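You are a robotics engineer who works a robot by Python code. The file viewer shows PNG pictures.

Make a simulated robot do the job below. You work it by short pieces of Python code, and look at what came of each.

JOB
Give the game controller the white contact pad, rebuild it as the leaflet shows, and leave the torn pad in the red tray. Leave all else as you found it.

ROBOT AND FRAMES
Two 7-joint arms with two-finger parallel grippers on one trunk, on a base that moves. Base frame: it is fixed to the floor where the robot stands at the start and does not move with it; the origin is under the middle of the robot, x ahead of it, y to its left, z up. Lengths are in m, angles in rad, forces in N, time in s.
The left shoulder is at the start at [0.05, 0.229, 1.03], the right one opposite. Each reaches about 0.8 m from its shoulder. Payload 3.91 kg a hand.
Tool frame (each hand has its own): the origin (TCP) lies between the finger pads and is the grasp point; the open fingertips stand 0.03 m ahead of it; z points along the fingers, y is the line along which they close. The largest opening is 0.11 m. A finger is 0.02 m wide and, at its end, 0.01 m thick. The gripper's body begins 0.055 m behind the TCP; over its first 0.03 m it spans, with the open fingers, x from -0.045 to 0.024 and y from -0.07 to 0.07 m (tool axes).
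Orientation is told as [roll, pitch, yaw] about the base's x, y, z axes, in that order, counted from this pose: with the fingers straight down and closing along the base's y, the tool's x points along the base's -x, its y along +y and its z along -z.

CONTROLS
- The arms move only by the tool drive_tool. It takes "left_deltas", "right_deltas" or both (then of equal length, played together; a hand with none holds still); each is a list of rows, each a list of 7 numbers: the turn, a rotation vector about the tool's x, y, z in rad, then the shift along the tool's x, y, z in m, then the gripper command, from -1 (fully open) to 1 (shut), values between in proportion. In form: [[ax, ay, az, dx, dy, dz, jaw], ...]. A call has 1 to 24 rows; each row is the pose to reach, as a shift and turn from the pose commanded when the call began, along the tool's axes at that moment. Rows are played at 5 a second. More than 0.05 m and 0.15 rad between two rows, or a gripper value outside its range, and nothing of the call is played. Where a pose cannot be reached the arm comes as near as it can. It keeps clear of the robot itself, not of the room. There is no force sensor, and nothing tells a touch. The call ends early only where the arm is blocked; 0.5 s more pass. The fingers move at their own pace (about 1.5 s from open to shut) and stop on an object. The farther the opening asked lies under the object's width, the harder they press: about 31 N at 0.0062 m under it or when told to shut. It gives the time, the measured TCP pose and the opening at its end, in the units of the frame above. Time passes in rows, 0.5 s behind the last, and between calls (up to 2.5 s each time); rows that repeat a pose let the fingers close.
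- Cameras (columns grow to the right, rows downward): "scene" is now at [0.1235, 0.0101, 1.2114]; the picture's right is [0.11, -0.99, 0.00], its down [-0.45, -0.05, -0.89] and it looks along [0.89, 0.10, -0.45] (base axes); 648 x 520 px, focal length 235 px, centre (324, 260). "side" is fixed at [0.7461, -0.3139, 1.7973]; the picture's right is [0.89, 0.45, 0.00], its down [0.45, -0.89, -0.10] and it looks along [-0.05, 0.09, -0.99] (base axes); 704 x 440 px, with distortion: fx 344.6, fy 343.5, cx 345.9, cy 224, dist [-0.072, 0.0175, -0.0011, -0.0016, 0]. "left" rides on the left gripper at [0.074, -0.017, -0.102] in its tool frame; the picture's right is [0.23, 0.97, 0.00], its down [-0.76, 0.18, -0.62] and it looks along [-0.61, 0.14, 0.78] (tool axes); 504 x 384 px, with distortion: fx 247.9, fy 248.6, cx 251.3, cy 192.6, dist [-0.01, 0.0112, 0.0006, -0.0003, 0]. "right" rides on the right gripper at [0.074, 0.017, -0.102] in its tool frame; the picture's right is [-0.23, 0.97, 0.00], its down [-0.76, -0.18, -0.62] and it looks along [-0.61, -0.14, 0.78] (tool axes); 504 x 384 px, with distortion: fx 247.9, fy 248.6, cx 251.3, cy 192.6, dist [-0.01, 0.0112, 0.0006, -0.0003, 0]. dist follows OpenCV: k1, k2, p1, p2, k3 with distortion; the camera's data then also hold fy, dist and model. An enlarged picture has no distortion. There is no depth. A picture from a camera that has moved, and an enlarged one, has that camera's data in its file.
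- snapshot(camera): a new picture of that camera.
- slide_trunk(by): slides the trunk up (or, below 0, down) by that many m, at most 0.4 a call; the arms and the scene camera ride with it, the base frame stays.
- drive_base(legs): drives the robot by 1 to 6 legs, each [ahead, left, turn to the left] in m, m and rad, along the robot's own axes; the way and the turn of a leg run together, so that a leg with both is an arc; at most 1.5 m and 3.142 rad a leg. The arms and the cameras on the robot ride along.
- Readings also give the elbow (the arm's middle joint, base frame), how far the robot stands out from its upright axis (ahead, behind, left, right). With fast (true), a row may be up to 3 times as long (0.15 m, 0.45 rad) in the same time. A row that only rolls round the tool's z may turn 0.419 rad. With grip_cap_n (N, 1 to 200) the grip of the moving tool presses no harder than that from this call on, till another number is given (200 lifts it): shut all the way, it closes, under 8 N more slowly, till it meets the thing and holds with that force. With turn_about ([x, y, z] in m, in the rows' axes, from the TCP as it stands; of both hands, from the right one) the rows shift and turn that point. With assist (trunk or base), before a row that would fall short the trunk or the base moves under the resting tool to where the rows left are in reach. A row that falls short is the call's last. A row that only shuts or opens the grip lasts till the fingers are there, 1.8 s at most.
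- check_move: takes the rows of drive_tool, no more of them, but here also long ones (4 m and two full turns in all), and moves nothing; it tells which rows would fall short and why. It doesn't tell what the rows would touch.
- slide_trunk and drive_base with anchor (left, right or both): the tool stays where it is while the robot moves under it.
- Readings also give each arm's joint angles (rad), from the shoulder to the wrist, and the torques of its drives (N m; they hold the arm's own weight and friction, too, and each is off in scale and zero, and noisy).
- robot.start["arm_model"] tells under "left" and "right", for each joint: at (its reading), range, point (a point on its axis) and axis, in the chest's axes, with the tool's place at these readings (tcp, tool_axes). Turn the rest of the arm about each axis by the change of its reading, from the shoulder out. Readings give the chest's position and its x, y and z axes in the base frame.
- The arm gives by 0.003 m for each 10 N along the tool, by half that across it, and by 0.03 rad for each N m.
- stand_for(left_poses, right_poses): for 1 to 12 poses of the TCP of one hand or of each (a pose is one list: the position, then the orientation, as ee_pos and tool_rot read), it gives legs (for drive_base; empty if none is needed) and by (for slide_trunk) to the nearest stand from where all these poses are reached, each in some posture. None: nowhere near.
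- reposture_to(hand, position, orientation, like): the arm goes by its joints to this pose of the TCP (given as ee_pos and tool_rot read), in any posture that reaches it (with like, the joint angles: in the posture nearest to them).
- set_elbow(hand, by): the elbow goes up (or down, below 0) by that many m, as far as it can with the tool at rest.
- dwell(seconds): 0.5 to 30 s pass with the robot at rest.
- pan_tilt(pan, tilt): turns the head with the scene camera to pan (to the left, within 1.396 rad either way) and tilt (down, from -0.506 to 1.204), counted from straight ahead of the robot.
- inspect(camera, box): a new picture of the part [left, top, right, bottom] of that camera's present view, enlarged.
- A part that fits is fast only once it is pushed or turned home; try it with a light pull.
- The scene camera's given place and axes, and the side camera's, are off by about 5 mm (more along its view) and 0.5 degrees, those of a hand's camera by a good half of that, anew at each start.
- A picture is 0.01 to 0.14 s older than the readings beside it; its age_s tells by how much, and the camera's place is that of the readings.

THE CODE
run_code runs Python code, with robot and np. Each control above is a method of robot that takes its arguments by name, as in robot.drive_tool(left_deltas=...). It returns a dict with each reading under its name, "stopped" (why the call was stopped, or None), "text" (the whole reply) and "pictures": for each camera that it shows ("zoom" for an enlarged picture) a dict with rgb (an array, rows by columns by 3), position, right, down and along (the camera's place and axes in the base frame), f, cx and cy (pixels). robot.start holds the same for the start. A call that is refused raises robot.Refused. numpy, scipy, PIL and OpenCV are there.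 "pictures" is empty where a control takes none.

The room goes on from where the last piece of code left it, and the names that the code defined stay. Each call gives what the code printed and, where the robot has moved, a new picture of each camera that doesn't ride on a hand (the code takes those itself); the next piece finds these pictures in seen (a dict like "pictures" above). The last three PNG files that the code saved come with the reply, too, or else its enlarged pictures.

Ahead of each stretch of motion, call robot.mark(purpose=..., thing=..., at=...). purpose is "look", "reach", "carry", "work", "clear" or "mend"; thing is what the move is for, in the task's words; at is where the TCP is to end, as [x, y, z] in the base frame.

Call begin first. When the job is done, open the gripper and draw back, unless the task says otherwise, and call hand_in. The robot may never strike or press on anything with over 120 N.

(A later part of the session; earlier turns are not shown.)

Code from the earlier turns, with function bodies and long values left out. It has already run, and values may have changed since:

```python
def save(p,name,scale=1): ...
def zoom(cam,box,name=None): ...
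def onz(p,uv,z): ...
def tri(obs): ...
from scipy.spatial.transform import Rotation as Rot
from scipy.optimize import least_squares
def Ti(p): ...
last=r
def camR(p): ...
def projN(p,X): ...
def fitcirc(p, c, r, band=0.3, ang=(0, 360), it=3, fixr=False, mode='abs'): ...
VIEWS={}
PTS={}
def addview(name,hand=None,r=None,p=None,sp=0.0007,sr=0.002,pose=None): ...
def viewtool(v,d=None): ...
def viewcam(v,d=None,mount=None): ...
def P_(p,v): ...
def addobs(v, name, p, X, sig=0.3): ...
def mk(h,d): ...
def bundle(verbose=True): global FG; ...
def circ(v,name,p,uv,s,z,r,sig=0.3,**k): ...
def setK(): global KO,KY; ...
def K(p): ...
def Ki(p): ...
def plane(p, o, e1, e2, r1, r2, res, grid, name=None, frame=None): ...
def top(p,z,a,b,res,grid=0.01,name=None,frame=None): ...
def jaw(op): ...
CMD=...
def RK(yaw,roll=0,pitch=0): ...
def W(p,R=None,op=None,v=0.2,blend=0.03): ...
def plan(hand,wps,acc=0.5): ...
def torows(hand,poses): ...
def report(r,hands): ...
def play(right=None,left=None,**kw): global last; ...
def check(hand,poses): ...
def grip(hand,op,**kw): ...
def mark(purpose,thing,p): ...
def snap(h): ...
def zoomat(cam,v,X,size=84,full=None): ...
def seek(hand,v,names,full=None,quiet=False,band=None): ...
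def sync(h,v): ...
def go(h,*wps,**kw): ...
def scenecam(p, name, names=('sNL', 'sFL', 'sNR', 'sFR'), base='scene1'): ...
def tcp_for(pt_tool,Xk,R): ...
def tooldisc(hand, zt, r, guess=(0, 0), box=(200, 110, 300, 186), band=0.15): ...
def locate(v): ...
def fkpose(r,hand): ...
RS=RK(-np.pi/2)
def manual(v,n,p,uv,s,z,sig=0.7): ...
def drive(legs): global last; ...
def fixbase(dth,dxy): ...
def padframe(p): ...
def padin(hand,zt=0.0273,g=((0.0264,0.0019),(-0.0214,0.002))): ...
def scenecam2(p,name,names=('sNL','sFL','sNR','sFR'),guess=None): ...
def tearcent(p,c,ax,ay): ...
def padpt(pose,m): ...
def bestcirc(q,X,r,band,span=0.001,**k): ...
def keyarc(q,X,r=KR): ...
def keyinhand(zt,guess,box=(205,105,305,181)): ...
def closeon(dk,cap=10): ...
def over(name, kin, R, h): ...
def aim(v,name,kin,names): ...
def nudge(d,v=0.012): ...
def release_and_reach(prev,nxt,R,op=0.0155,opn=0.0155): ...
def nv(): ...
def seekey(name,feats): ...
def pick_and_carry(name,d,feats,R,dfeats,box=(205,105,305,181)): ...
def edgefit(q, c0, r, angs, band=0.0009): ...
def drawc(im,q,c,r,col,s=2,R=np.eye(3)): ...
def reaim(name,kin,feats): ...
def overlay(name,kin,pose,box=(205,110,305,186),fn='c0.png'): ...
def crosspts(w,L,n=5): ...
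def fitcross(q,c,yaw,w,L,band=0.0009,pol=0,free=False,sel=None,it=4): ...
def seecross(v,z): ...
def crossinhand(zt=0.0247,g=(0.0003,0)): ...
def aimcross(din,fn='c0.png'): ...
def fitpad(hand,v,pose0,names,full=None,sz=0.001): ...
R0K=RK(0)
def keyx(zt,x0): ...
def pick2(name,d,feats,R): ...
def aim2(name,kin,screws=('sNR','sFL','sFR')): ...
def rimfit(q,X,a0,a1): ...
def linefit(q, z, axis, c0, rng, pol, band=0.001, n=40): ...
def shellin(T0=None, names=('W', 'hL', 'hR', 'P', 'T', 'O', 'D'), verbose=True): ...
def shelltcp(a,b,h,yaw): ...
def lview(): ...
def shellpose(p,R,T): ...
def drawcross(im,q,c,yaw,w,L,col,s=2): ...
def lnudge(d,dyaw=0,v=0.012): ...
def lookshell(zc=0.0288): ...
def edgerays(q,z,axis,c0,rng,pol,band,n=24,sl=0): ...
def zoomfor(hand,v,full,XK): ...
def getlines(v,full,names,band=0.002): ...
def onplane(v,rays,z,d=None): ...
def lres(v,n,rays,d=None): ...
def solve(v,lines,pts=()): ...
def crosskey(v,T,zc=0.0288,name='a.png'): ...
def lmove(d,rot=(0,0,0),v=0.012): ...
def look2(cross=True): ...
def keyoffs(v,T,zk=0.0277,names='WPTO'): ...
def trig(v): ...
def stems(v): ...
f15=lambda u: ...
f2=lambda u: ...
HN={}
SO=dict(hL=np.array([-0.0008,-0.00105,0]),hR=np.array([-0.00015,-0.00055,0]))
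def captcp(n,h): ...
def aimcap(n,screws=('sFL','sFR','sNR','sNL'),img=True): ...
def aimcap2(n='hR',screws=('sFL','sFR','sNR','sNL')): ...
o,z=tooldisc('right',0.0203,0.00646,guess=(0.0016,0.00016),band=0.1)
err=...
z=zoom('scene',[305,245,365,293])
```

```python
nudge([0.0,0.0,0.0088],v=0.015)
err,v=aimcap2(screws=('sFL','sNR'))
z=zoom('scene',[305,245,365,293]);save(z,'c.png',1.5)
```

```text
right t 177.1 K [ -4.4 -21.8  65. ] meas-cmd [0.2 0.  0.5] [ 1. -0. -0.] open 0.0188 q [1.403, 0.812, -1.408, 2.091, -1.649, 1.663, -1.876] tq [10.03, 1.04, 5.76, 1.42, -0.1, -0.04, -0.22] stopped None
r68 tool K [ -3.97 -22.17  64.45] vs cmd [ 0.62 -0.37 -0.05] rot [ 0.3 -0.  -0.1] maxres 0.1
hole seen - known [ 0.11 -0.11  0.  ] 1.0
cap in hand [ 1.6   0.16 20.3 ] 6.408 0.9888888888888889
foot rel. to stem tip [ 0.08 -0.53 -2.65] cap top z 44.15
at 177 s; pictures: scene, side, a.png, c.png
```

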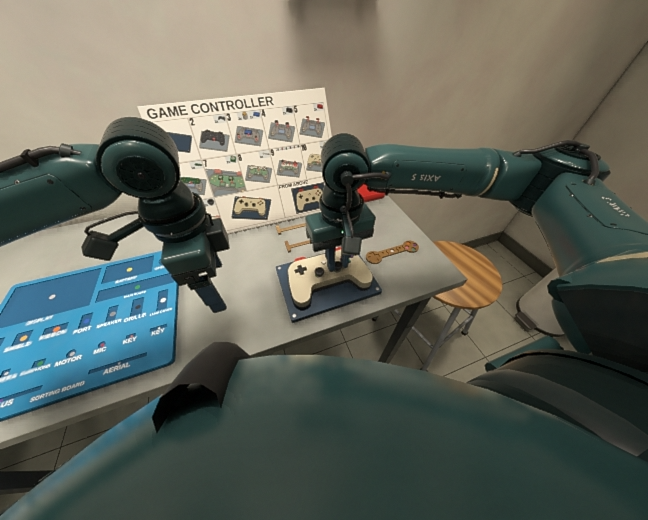

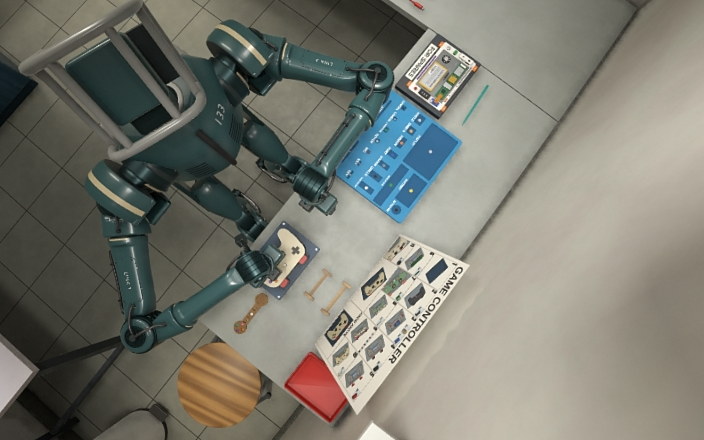

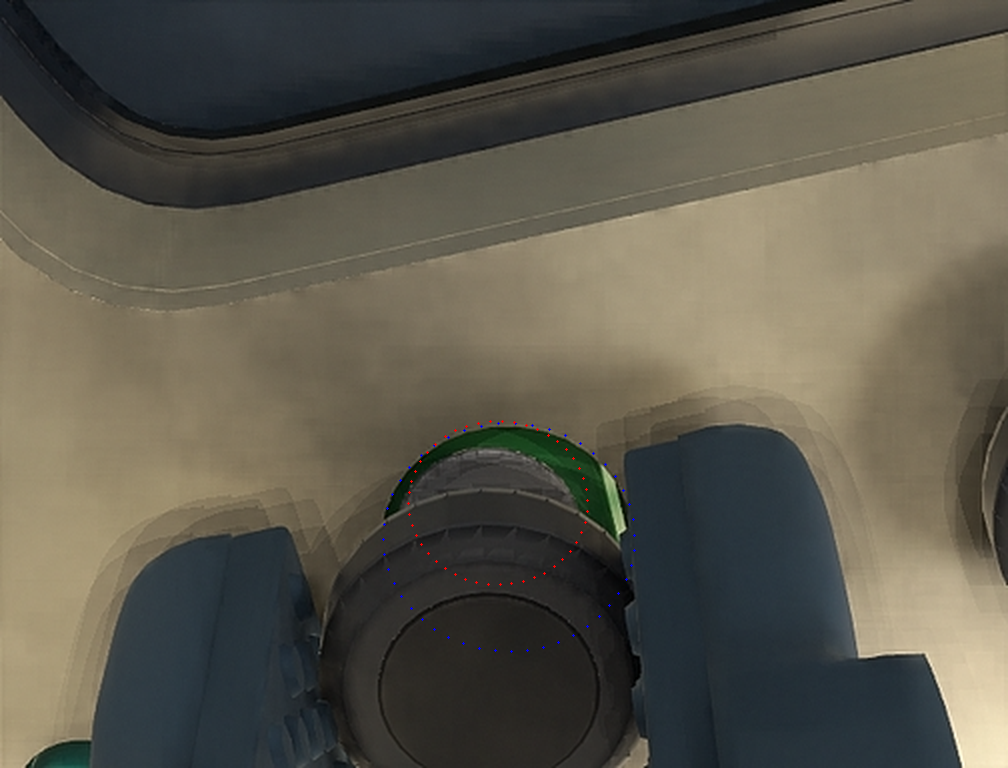

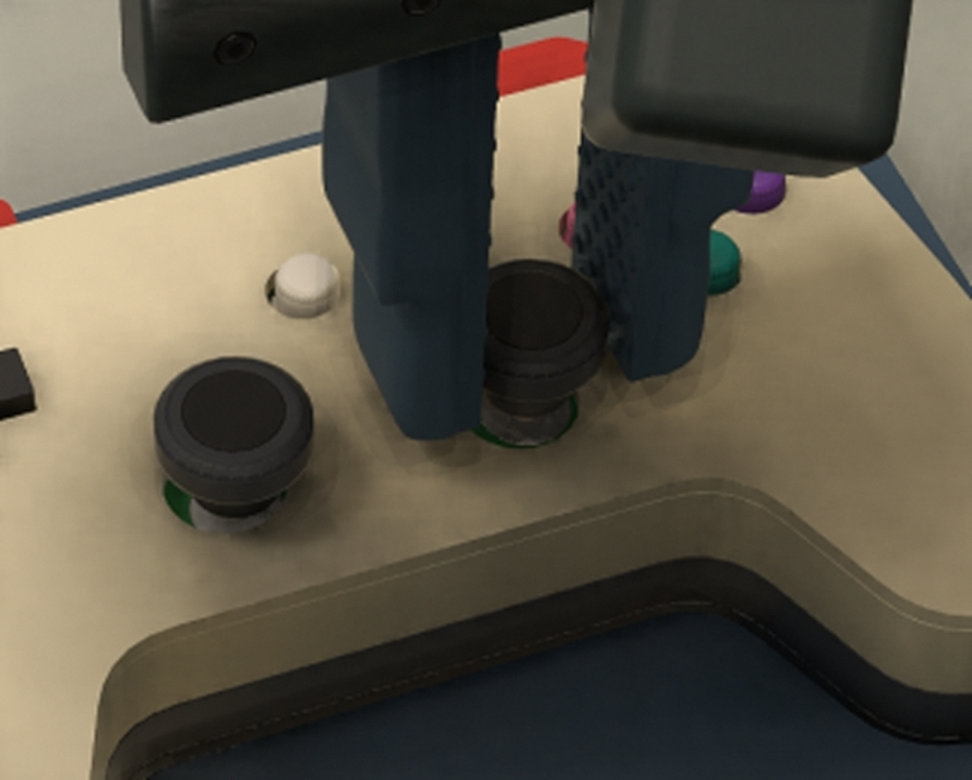

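```python
uv=projN(P_(seen['side'],'side'),Ki([0.32,-0.217,0.0]));l,t=int(uv[0]-72),min(int(uv[1]-45),440-90)
zz=zoom('side',[l,t,l+144,t+90]);q=P_(zz,'side')
top(q,0.008,(0.19,0.46),(-0.33,-0.09),0.0003,grid=0.02,name='a.png')
uv=projN(P_(seen['side'],'side'),Ki([0.03,-0.184,0.0]));l,t=int(uv[0]-58),int(uv[1]-36)
zz=zoom('side',[l,t,l+116,t+73]);q=P_(zz,'side')
top(q,-0.0085,(-0.02,0.07),(-0.27,-0.10),0.00018,grid=0.01,name='b.png')
def pose6(p,R):
    Rr=R@np.diag([-1,1,-1]).T
    return [float(x) for x in np.r_[p,Rot.from_matrix(Rr).as_euler('xyz')]]
print(pose6(CMD['right']['p'],CMD['right']['R']),last['right_ee_pos'],last['right_tool_rot'])
for a in (0.32,0.30):
    r=robot.stand_for(right_poses=[pose6(Ki([a,-0.217,0.022]),R0K),pose6(Ki([a,-0.217,0.09]),R0K)]);print(a,r['text'])
print(last['robot x, y, heading'],last['trunk travel left (down, up)'],last['stands out'])
```

```text
[0.5664152978653136, -0.4282083947971257, 0.8280944994495838, 0.0, 0.0, -0.18873750675147782] [0.5666, -0.4282, 0.8286] [0.001, 0.0, -0.189]
0.32 legs: [[0.075, -0.075, 0.0], [0.0, 0.0, 0.524]]
by: 0.0
0.3 legs: [[0.15, -0.075, 0.0]]
by: 0.0
[0.2209, -0.1996, -0.184] [-0.248, 0.255] [0.435, 0.295, 0.415, 0.503]
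at 177 s; pictures: scene, side, a.png, b.png
```

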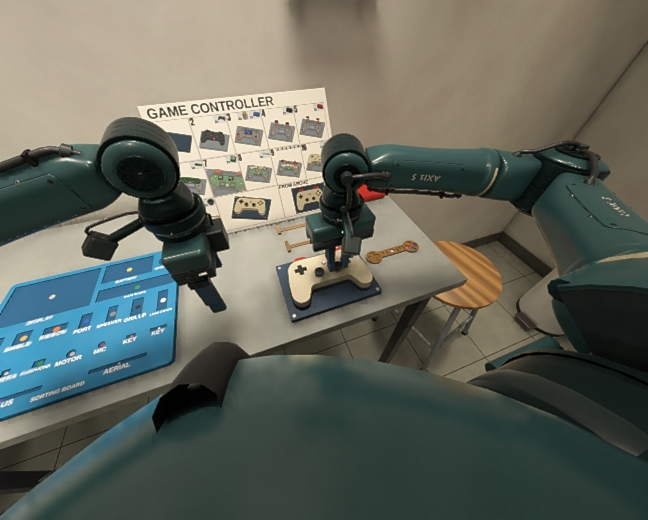

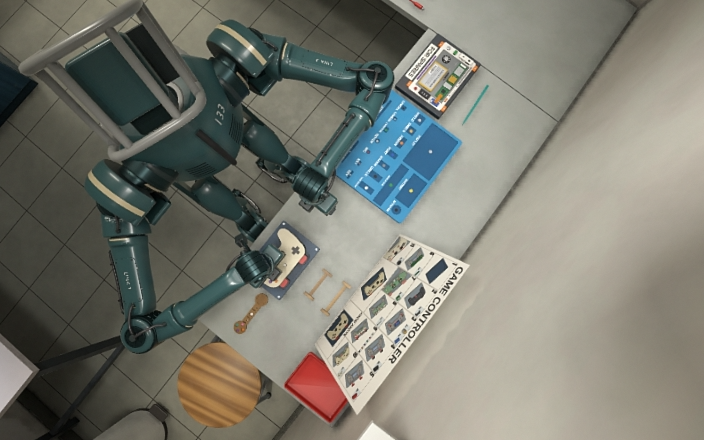

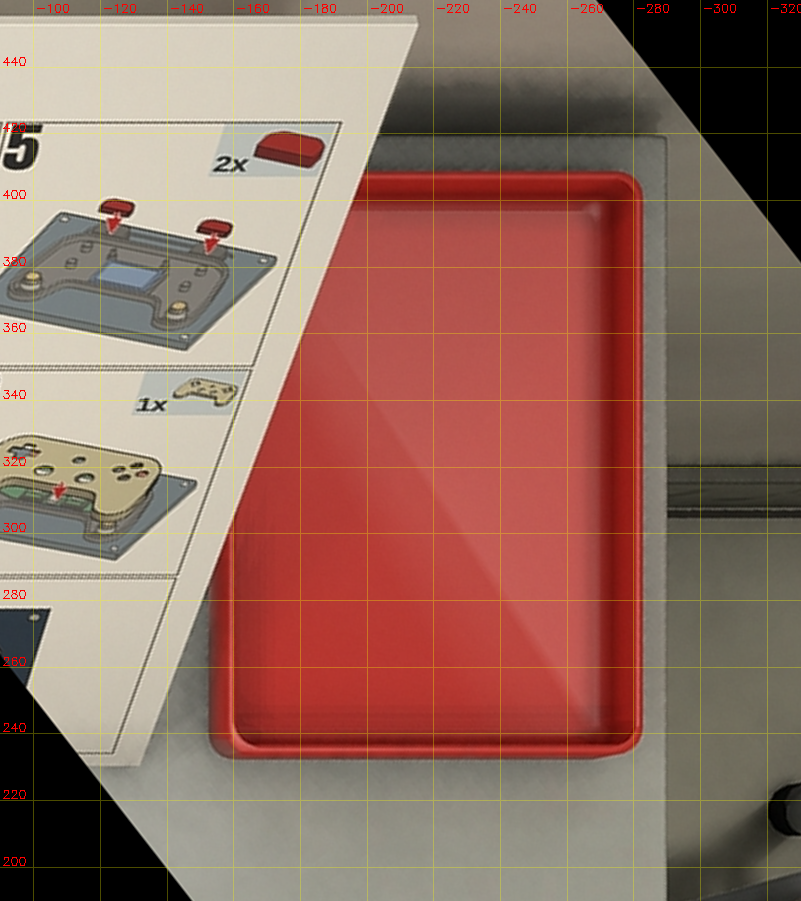

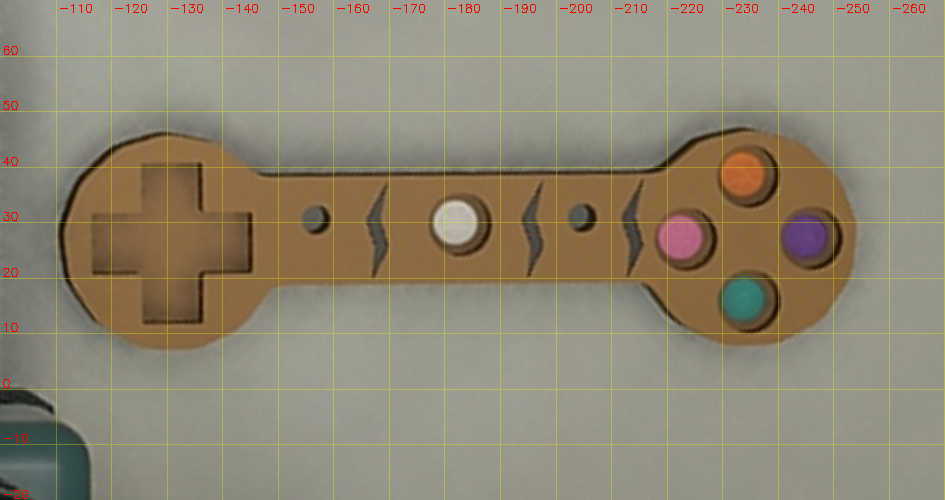

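```python
c=CMD['right'];RT=RK(np.radians(-22));gp=Ki([0.029,-0.1835,0.0192])
for dx in (0.06,0.09,0.12):
    poses=[(c['p']+[0,0,0.035],R0K,0.028),(gp+[0,0,0.06],RS,0.028),(gp,RS,0.028),(gp+[0,0,0.06],RS,0.028),(Ki([0.32-dx,-0.22,0.08]),RT,0.028),(Ki([0.32-dx,-0.22,0.022]),RT,0.028)]
    print(dx,robot.check_move(right_deltas=torows('right',poses))['text'])
```

```text
0.06 right hand would fall short: row 6 (row 6: the arm is stretched; short by 0.028 m and 0.0 rad; the last pose is in reach with the trunk moved by -0.05 m; with assist the robot looks for a place from which the rows are in reach)
0.09 every row is in reach
0.12 every row is in reach
at 177 s; pictures: scene, side
```

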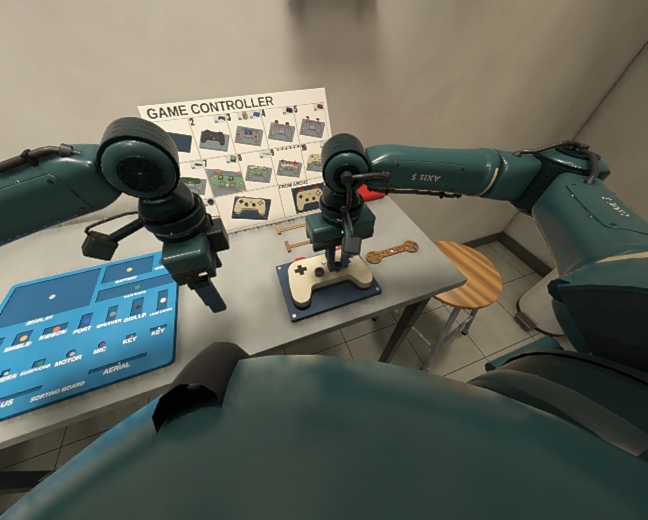

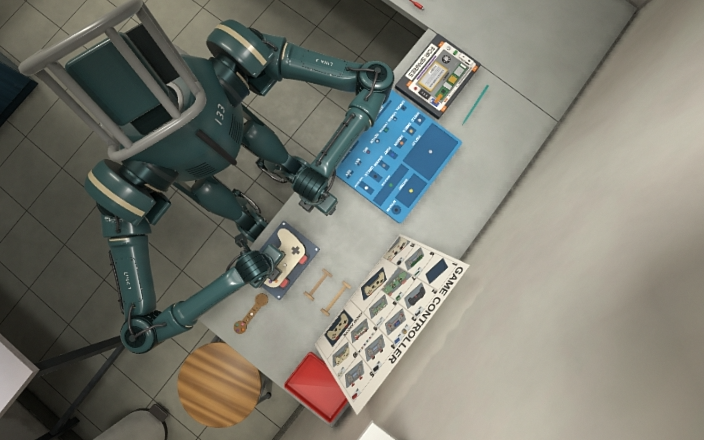

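```python
nudge([-0.0001,0.0004,-0.0038],v=0.012)
p0=CMD['right']['p'].copy();gp=Ki([0.0290,-0.1835,0.0186])
mark('clear','right stick cap',p0+[0,0,0.025])
grip('right',0.028)
mark('reach','torn pad',gp)
go('right',W(p0+[0,0,0.036],v=0.1,blend=0.017),W(gp+[0,0,0.055],RS,op=0.032,v=0.2,blend=0.025),W(gp,RS,v=0.06))
vr=nv();fr=snap('right');save(fr,'b.png',2)
z=zoom('right',[170,90,338,218]);save(z,'a.png',2)
z=zoom('scene',[274,226,434,336]);save(z,'c.png',1.5)
```

```text
right t 177.7 K [ -3.7 -21.1  62.4] meas-cmd [1.  0.3 1.7] [-0. -1. -2.] open 0.0188 q [1.398, 0.808, -1.412, 2.089, -1.66, 1.66, -1.874] tq [9.33, -0.14, 4.16, 0.64, -0.09, -0.19, -0.08] stopped None
right t 178.3 K [ -3.1 -21.3  61.2] meas-cmd [1.6 0.1 0.5] [-0. -1. -0.] open 0.0279 q [1.396, 0.808, -1.414, 2.089, -1.662, 1.658, -1.874] tq [9.45, 0.29, 5.27, 1.3, -0.03, -0.14, -0.17] stopped None
right t 182.5 K [  30.6 -183.7   17.8] meas-cmd [ 1.6 -0.2 -0.8] [ 2.  5. -3.] open 0.0318 q [1.248, 1.173, -1.372, 1.908, -1.717, 1.52, -0.843] tq [8.23, 2.19, 5.48, 1.49, -0.08, -0.2, -0.2] stopped None
at 183 s; pictures: scene, side, b.png, a.png, c.png
```

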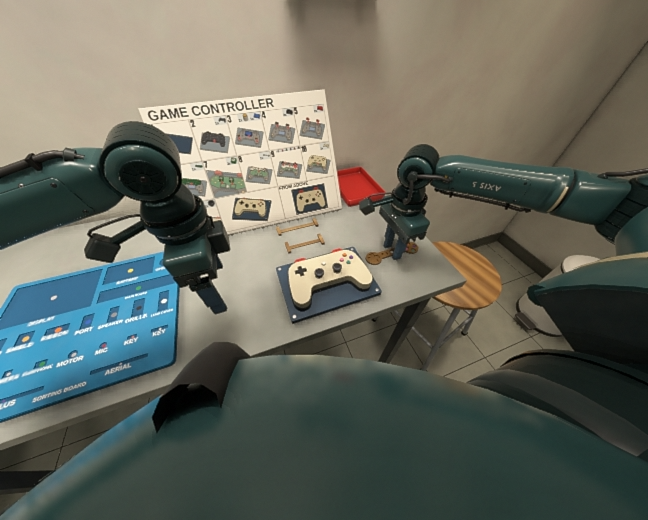

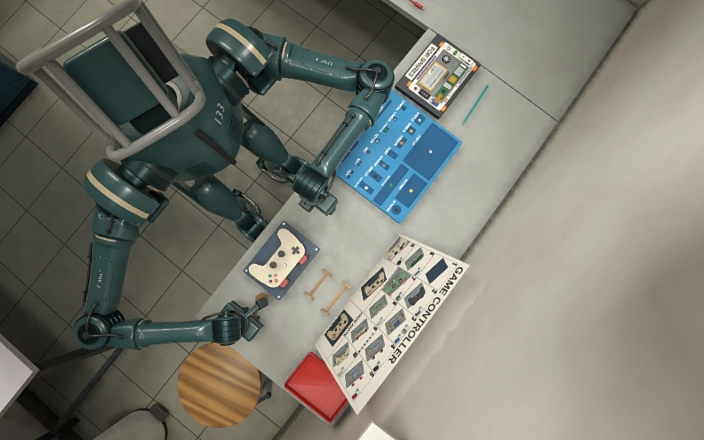

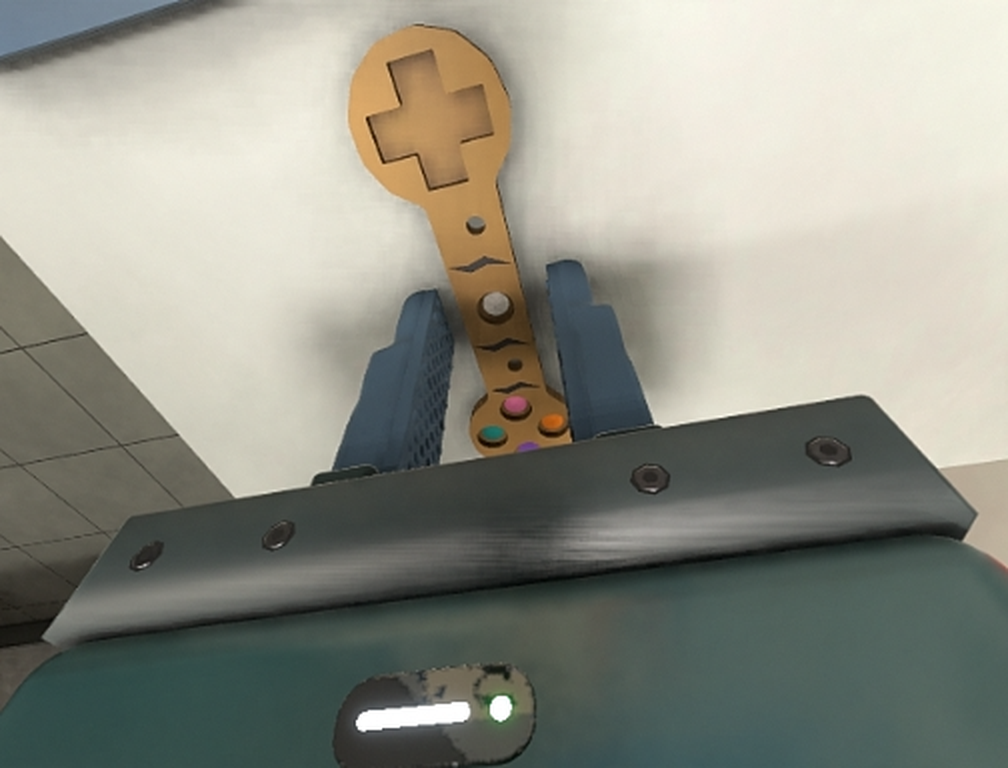

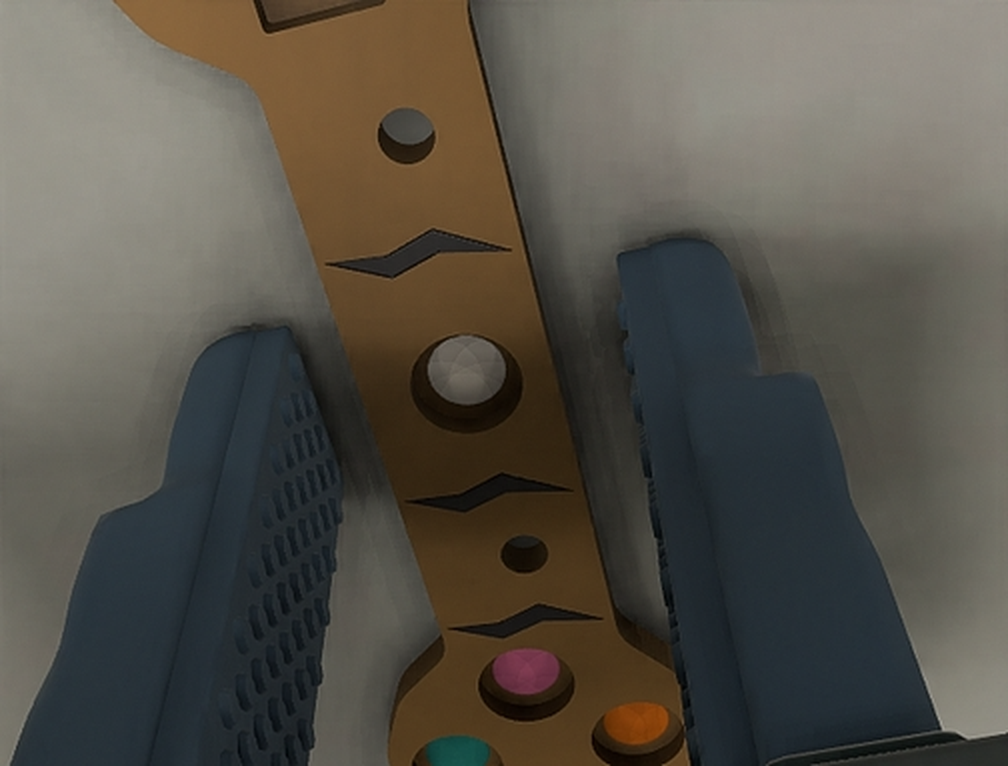

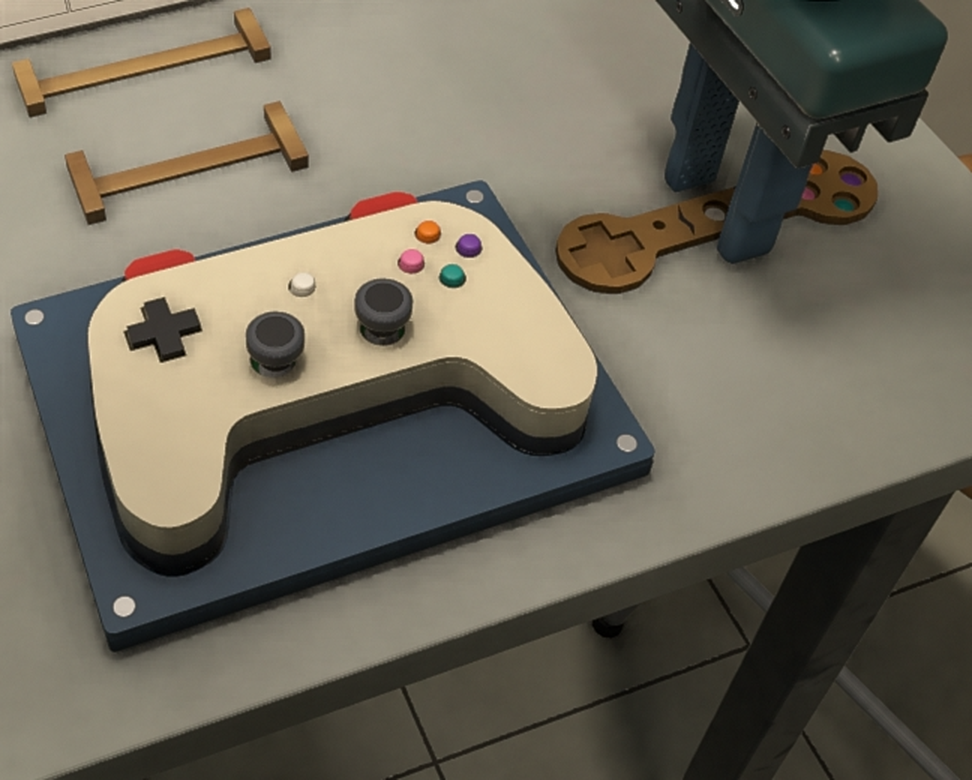

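```python
grip('right',0.012,grip_cap_n=15)
print('opening',last['right_opening'])
assert 0.016<last['right_opening']<0.022
p0=CMD['right']['p'].copy()
mark('carry','torn pad',Ki([0.32,-0.22,0.022]))
go('right',W(p0+[0,0,0.035],v=0.08,blend=0.017),W(Ki([0.085,-0.215,0.085]),RT,v=0.15))
fr=snap('right');save(fr,'a.png',2)
```

```text
right t 183.7 K [  30.6 -183.6   18.3] meas-cmd [ 1.6 -0.1 -0.3] [ 2.  3. -3.] open 0.0192 q [1.248, 1.173, -1.372, 1.909, -1.717, 1.522, -0.841] tq [7.57, 1.82, 5.15, 1.44, -0.09, -0.15, -0.17] stopped None
opening 0.0192
right t 186.6 K [  84.8 -215.6   84.9] meas-cmd [-0.2 -0.6 -0.1] [ 2. -0. -2.] open 0.0191 q [1.421, 1.093, -1.339, 1.66, -1.628, 1.674, -2.201] tq [10.13, 0.44, 5.56, 0.91, -0.23, -0.06, -0.16] stopped None
at 187 s; pictures: scene, side, a.png
```

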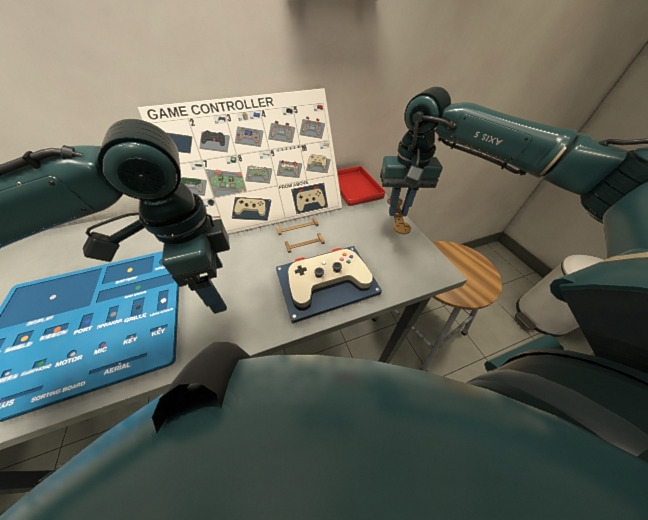

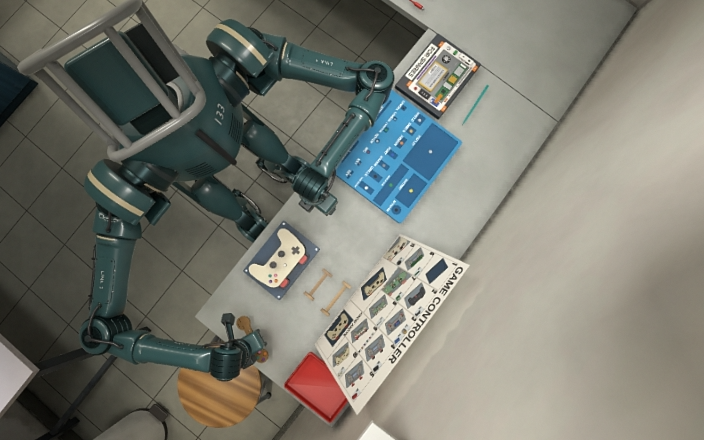

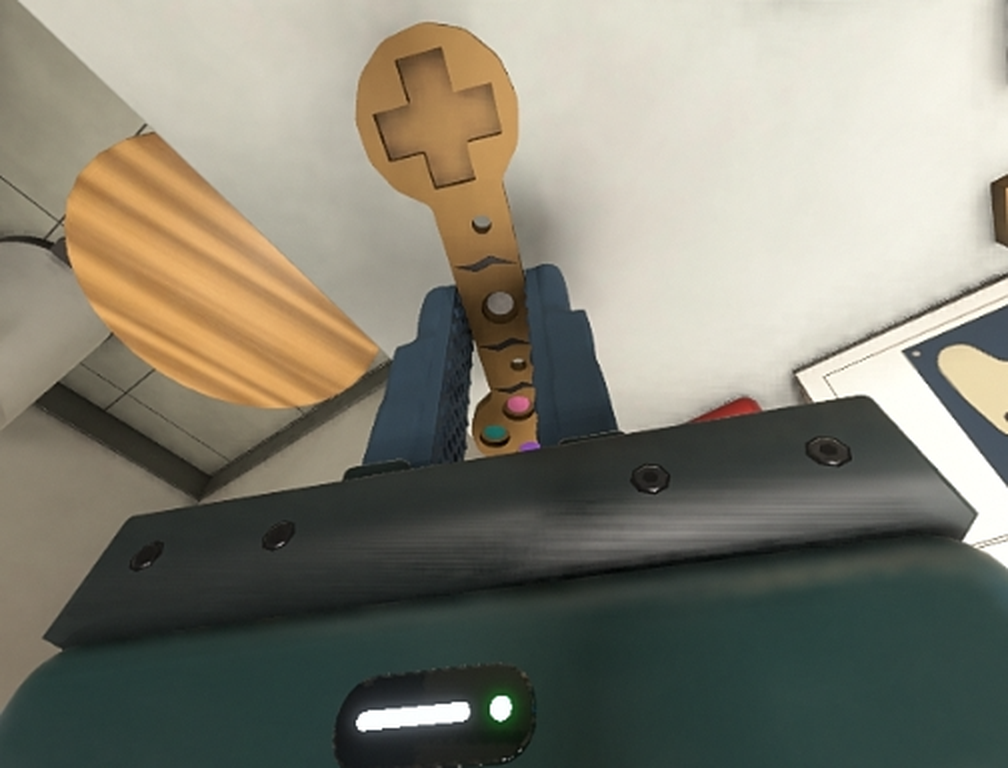

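```python
zsn=zoom('scene',[274,226,384,314]);VIEWS['sc_d']['d']=VIEWS['sc_h']['d'].copy();qs=scenecam2(zsn,'sc_j');save(zsn,'a.png',1.5)
qs2=P_(zoom('scene',[305,255,355,295]),'sc_j')
print([np.round((K(bestcirc(qs,PTS[n],0.0033,0.3)[0])-K(PTS[n]))*1000,2) for n in ('sNL','sFL','sNR','sFR')])
uv=projN(P_(seen['side'],'side'),Ki([-0.006,0,0.026]));l,t=int(uv[0]-58),int(uv[1]-36)
zz=zoom('side',[l,t,l+116,t+73]);qd=P_(zz,'side');top(qd,0.0261,(-0.08,0.08),(-0.105,0.105),0.0002,grid=None,name='b.png')
so_=np.mean([K(bestcirc(qd,PTS[n],0.0033,0.3)[0])-K(PTS[n]) for n in ('sNL','sFL','sNR','sFR')],0);print('side offset',so_*1000)
for n in ('hL','hR'):
    X=Ki(K(HN[n])*[1,1,0]+SO[n]+[0,0,0.041])
    a=bestcirc(qs2,X,0.00645,0.12);b=bestcirc(qd,X+Ki(so_)-KO,0.0100,0.12,mode='up')
    x,e=tri([(qs2,projN(qs2,a[0])),(qd,projN(qd,b[0]-(Ki(so_)-KO)))]);print(n,np.round(K(a[0])*1000,2),a[1],a[3],np.round((K(b[0])-so_)*1000,2),b[1],b[3],'tri',np.round(K(x)*1000,2))
r=drive([[0.11,0,0]])
```

```text
[array([-1.85, -0.29,  0.  ]), array([0.48, 0.57, 0.  ]), array([0.38, 0.52, 0.  ]), array([-0.55, -0.45,  0.  ])]
side offset [-0.2278 -0.9177  0.    ]
hL [-6.35 17.2  41.  ] 0.006411352286990439 0.4444444444444444 [-4.68 19.31 41.  ] 0.010097075092044683 0.7222222222222222 tri [-5.18 17.99 39.54]
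hR [ -7.28 -21.59  41.  ] 0.006386095897259984 0.3333333333333333 [ -3.51 -20.01  41.  ] 0.010154845919289118 0.8222222222222222 tri [ -4.46 -21.76  37.28]
base [ 0.3283 -0.22   -0.186 ] [-0.2775  0.138  -0.7636] None
left t 188.0 K [103.  201.  109.7] meas-cmd [ 3.5  1.7 -0.3] [2. 3. 2.] open 0.0822 q [1.52, 0.482, -1.4, 1.97, 1.592, -1.724, -0.086] tq [12.82, -0.12, 5.53, 0.8, 0.1, 0.03, 0.1] stopped None
right t 188.0 K [ 199.6 -214.5   85.6] meas-cmd [5.9 1.4 0.6] [ 1. -2. -0.] open 0.0191 q [1.421, 1.091, -1.339, 1.658, -1.63, 1.674, -2.201] tq [9.44, 0.94, 5.72, 0.65, -0.09, -0.04, -0.19] stopped None
at 188 s; pictures: scene, side, a.png, b.png
```

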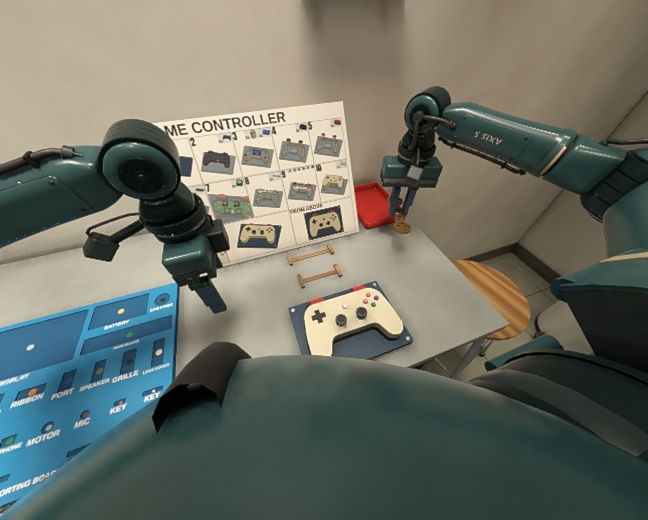

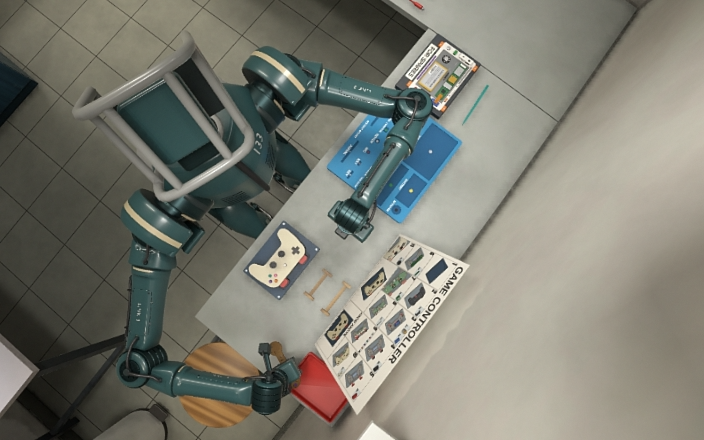

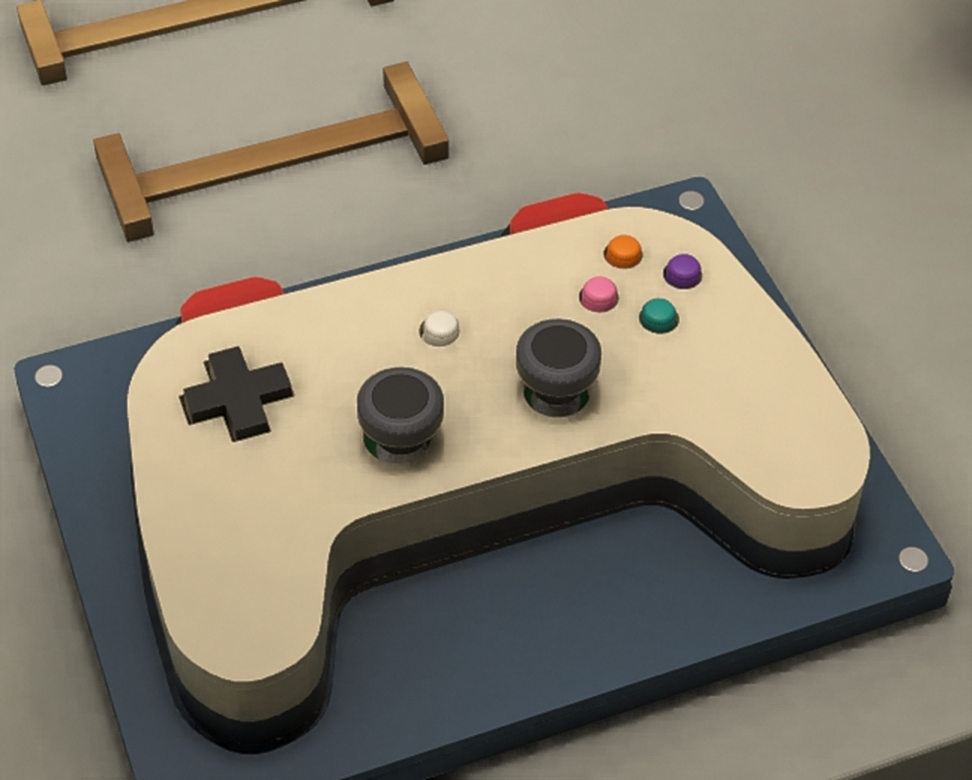

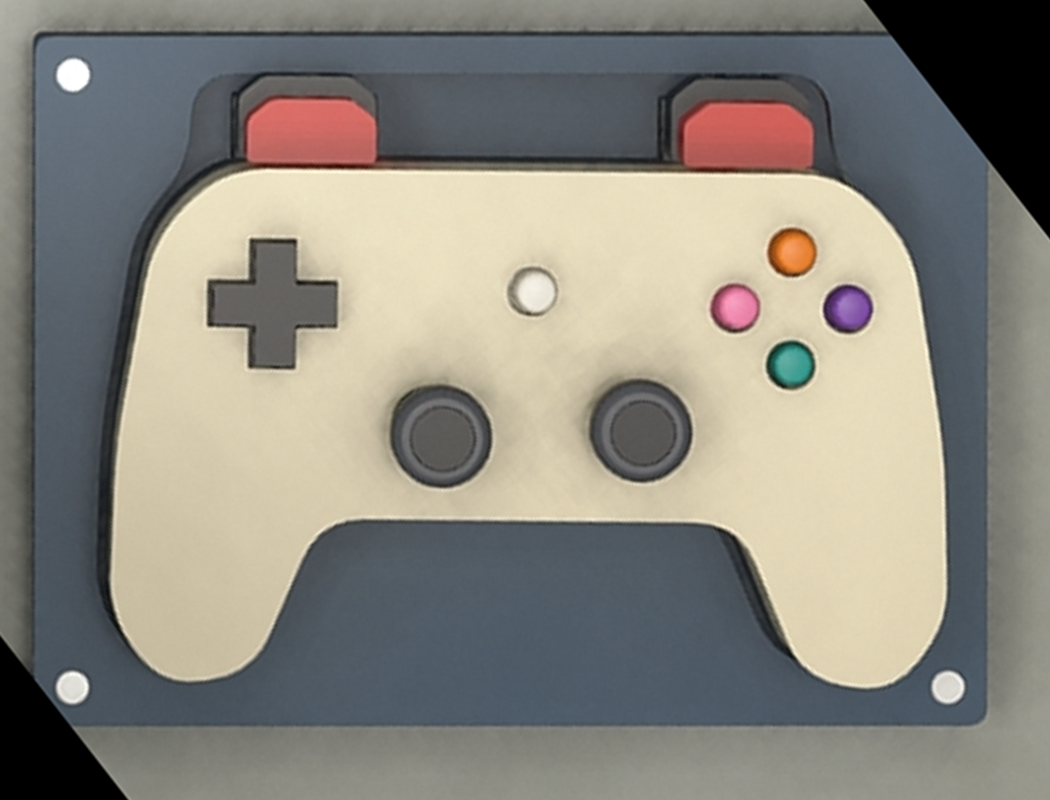

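```python
def disc(q,X,r,span=0.003):
    best=None
    for dx in np.linspace(-span,span,7):
        for dy in np.linspace(-span,span,7):
            o=fitcirc(q,X+[dx,dy,0],r,band=0.12,mode='up',fixr=True)
            if best is None or o[3]>best[3]:best=o
            if o[3]>0.97:return o
    return best
# scene pose refined on the shell-free screws
obs=[]
for n in ('sNL','sFL','sNR','sFR'):
    o=max((fitcirc(qs,PTS[n]+[dx,dy,0],0.0033,band=0.3,mode='down') for dx in (-0.002,0,0.002) for dy in (-0.002,0,0.002)),key=lambda r:r[3]-abs(r[1]-0.00335)/0.001);print(n,np.round((K(o[0])-K(PTS[n]))*1000,2),round(o[1]*1000,2),o[3]);obs.append((n,o))
def pnp(name,q,obs):
    ob=[]
    for n,o in obs:
        if o[3]>0.6: k=camR(q).T@(o[0]-q['position']);ob.append((PTS[n],k[:2]/k[2]))
    d0=VIEWS[name]['d'].copy()
    def f(d):
        pos,R=viewcam(name,d);o=[(d[:3]-d0[:3])/0.002,(d[3:]-d0[3:])/0.004]
        for X,xy in ob: c=R.T@(X-pos);o.append((c[:2]/c[2]-xy)*q['f']/0.3)
        return np.concatenate(o)
    s=least_squares(f,d0,x_scale=1e-3);VIEWS[name]['d']=s.x;print('res',np.round(s.fun[6:],1));return P_(q,name)
qs=pnp('sc_j',qs,obs);qs2=P_(qs2,'sc_j')
for n in ('hL','hR'):
    X=Ki(K(HN[n])*[1,1,0]+SO[n]+[0,0,0.041])
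    a=disc(qs2,X,0.00645);b=bestcirc(qd,X+Ki(so_)-KO,0.0065,0.12,fixr=True)
    x,e=tri([(qs2,projN(qs2,a[0])),(qd,projN(qd,b[0]-(Ki(so_)-KO)))]);print(n,np.round(K(a[0])*1000,2),a[3],np.round((K(b[0])-so_)*1000,2),b[3],'tri',np.round(K(x)*1000,2),e)
save(qs2,'b.png',1.5)
fixbase(0,(0.0047,0.0012))
fr=snap('right');save(fr,'a.png',2)
z=zoom('scene',[335,160,435,240]);save(z,'c.png',1.5)
```

```text
sNL [-2.48 -1.68  0.  ] 3.19 0.6444444444444445
sFL [1.04 0.47 0.  ] 3.4 0.8777777777777778
sNR [0.32 0.62 0.  ] 3.41 0.9
sFR [-0.35 -0.63  0.  ] 3.46 0.8
res [-6.3 -5.4  6.9  5.2  8.3  4.6 -9.3 -4.3]
hL [-1.72 20.9  41.  ] 0.9777777777777777 [-5.12 18.78 41.  ] 0.6777777777777778 tri [-4.26 20.5  44.43] [0.0013870917255743122, 0.0013870917255742329]
hR [ -1.22 -19.15  41.  ] 0.8 [ -4.06 -20.63  41.  ] 0.7888888888888889 tri [ -3.29 -19.17  43.75] [0.0010935463516653986, 0.0010935463516653578]
at 188 s; pictures: b.png, a.png, c.png
```

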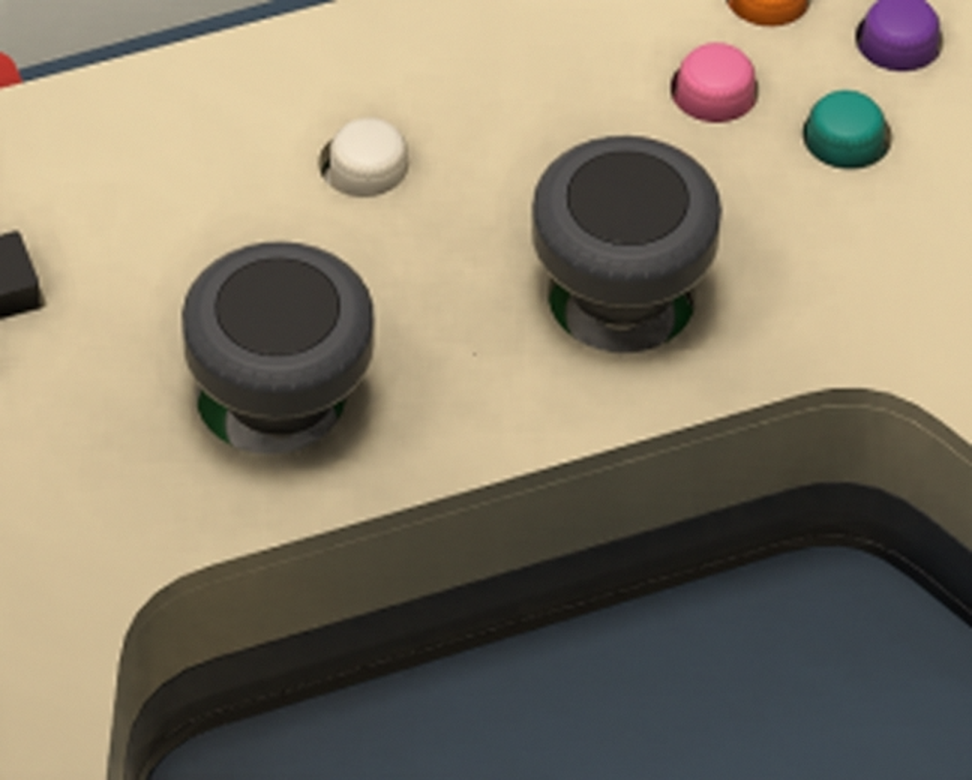

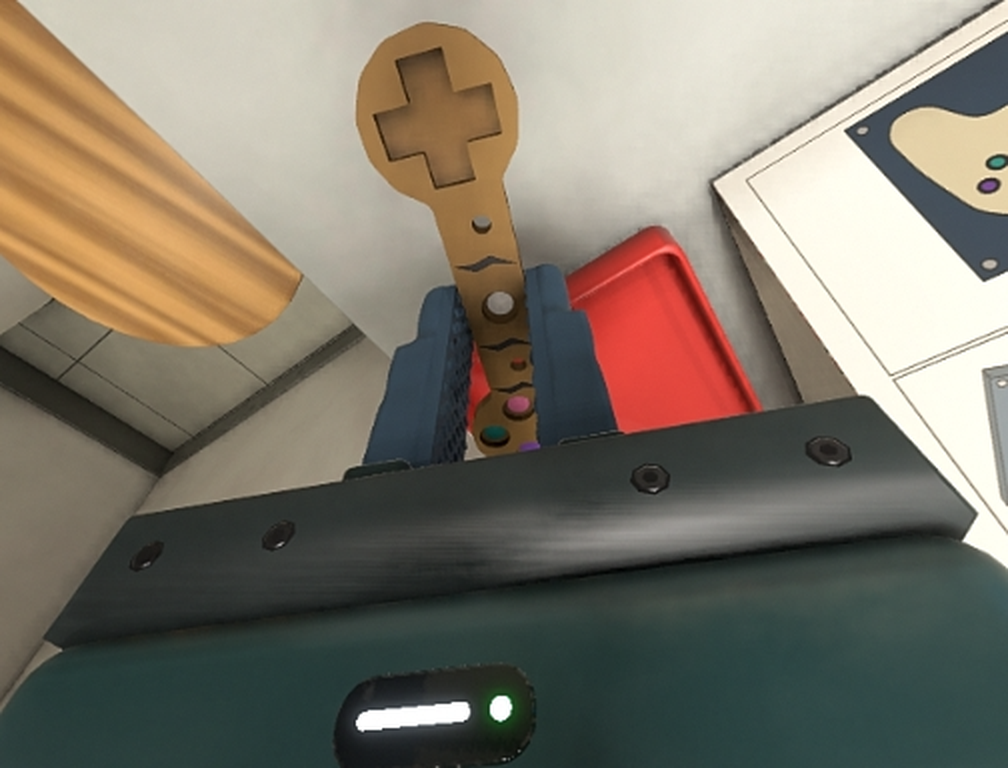

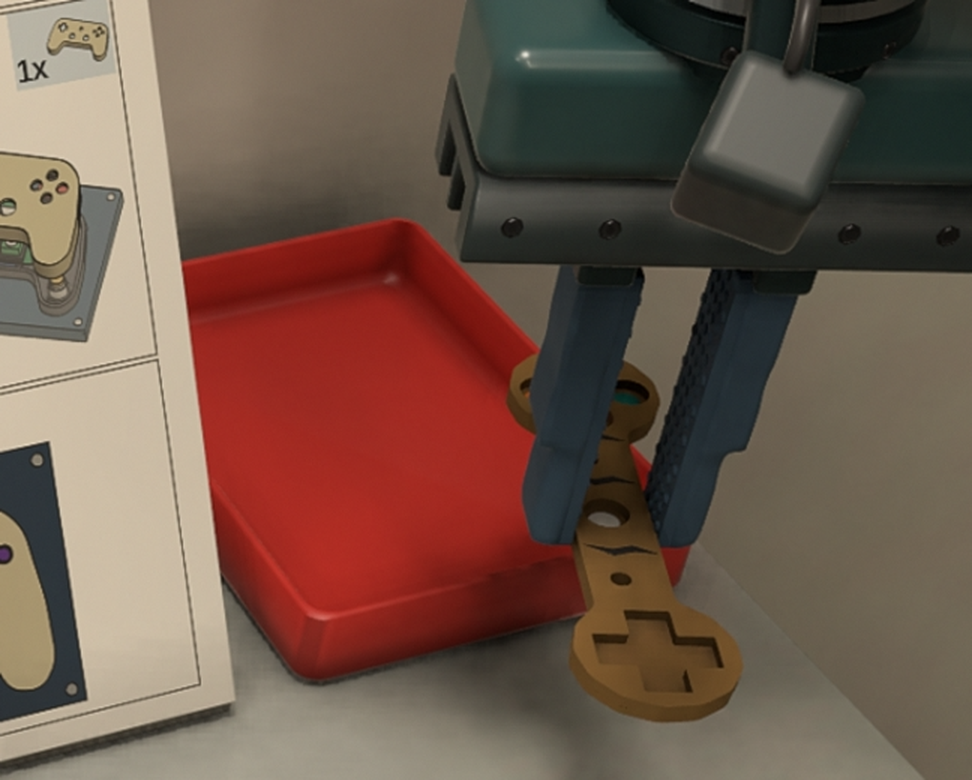

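```python
VIEWS['sc_j']['d']=VIEWS['sc_h']['d'].copy();qs=P_(zsn,'sc_j')
obs=[(n,max((fitcirc(qs,PTS[n]+[dx,dy,0],0.0033,band=0.3,mode='down') for dx in (-0.004,-0.002,0,0.002,0.004) for dy in (-0.004,-0.002,0,0.002,0.004)),key=lambda r:r[3]-abs(r[1]-0.00335)/0.001)) for n in ('sFL','sNR','sFR')]
qs=pnp('sc_j',qs,obs);qs2=P_(qs2,'sc_j')
for n in ('hL','hR'):
    X=Ki(K(HN[n])*[1,1,0]+SO[n]+[0,0,0.041])
    a=disc(qs2,X,0.00645);b=bestcirc(qd,X+Ki(so_)-KO,0.0065,0.12,fixr=True)
    x,e=tri([(qs2,projN(qs2,a[0])),(qd,projN(qd,b[0]-(Ki(so_)-KO)))]);print(n,np.round(K(a[0])*1000,2),a[3],np.round((K(b[0])-so_)*1000,2),b[3],'tri',np.round(K(x)*1000,2),e)
vr=nv();qr=P_(fr,vr)
addview('sc_k',p=z);VIEWS['sc_k']['d']=VIEWS['sc_h']['d'].copy();qk=P_(z,'sc_k')
x,e=tri([(qr,f2((672,247))),(qk,f15((318,615)))]);print('rim NL',np.round(K(x)*1000,1),e)
zr=K(x)[2]
print('rim FR',np.round(K(onz(qk,f15((402,221)),x[2]))*1000,1),'floor FR',np.round(K(onz(qk,f15((392,280)),KO[2]-0.010))*1000,1))
print('leaflet corner',np.round(K(onz(qr,f2((712,182)),KO[2]-0.0115))*1000,1), np.round(K(onz(qk,f15((234,703)),KO[2]-0.0115))*1000,1))
for u in ((600,272),(720,340),(755,405)): print(np.round(K(onz(qr,f2(u),x[2]))*1000,1))
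tp=Ki([0.320,-0.219,0.0225])
ps=plan('right',[W(tp+[0,0,0.055],v=0.15,blend=0.025),W(tp,v=0.05)]);check('right',ps)
```

```text
res [ 0.3 -0.4  0.6  0.1 -1.   0.3]
hL [-5.48 18.4  41.  ] 0.9777777777777777 [-5.12 18.78 41.  ] 0.6777777777777778 tri [-5.22 18.54 40.67] [0.00021412257318687656, 0.00021412257318706153]
hR [ -4.36 -21.17  41.  ] 0.9555555555555556 [ -4.06 -20.63  41.  ] 0.7888888888888889 tri [ -4.17 -20.94  40.78] [0.0002931512119300835, 0.0002931512119302724]
rim NL [ 237.2 -160.9   10.9] [0.0004147524866635455, 0.0004147524866637068]
rim FR [ 406.  -278.8   10.9] floor FR [ 404.6 -278.4  -10. ]
leaflet corner [ 234.1 -135.7  -11.5] [ 234.2 -137.4  -11.5]
[ 230.9 -187.9   10.9]
[ 289.1 -160.6   10.9]
[ 334.8 -160.    10.9]
every row is in reach
at 188 s; pictures: scene, side
```

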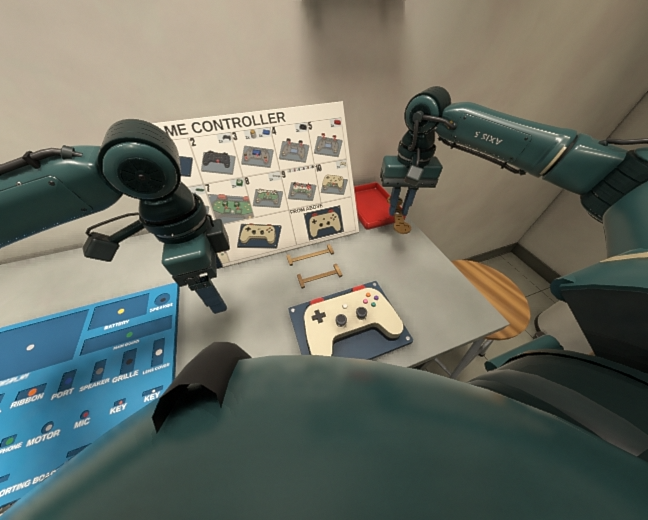

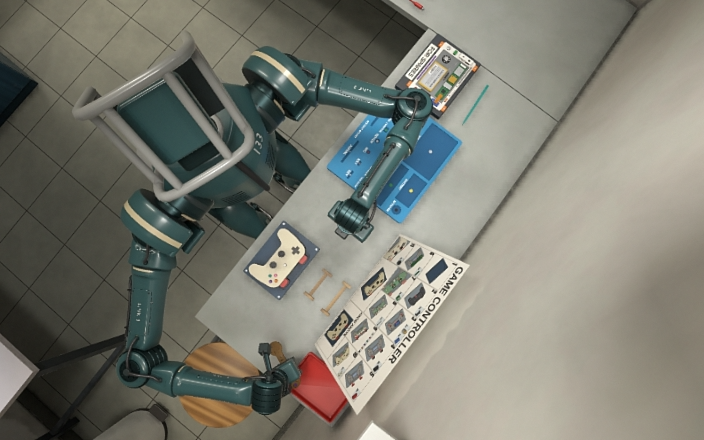

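```python
tp=Ki([0.321,-0.222,0.0218])
mark('carry','torn pad',tp)
go('right',W(tp+[0,0,0.055],v=0.15,blend=0.025),W(tp,v=0.045))
fr=snap('right');save(fr,'a.png',2)
z=zoom('scene',[325,150,435,238]);save(z,'c.png',1.5)
```

```text
right t 191.1 K [ 321.  -223.3   23.2] meas-cmd [-0.  -1.3  1.4] [ 1. -2. -0.] open 0.0191 q [1.389, 0.691, -1.377, 0.93, -1.728, 1.548, -2.527] tq [12.99, 1.29, 4.31, 1.63, -0.06, -0.22, -0.23] stopped None
at 191 s; pictures: scene, side, a.png, c.png
```

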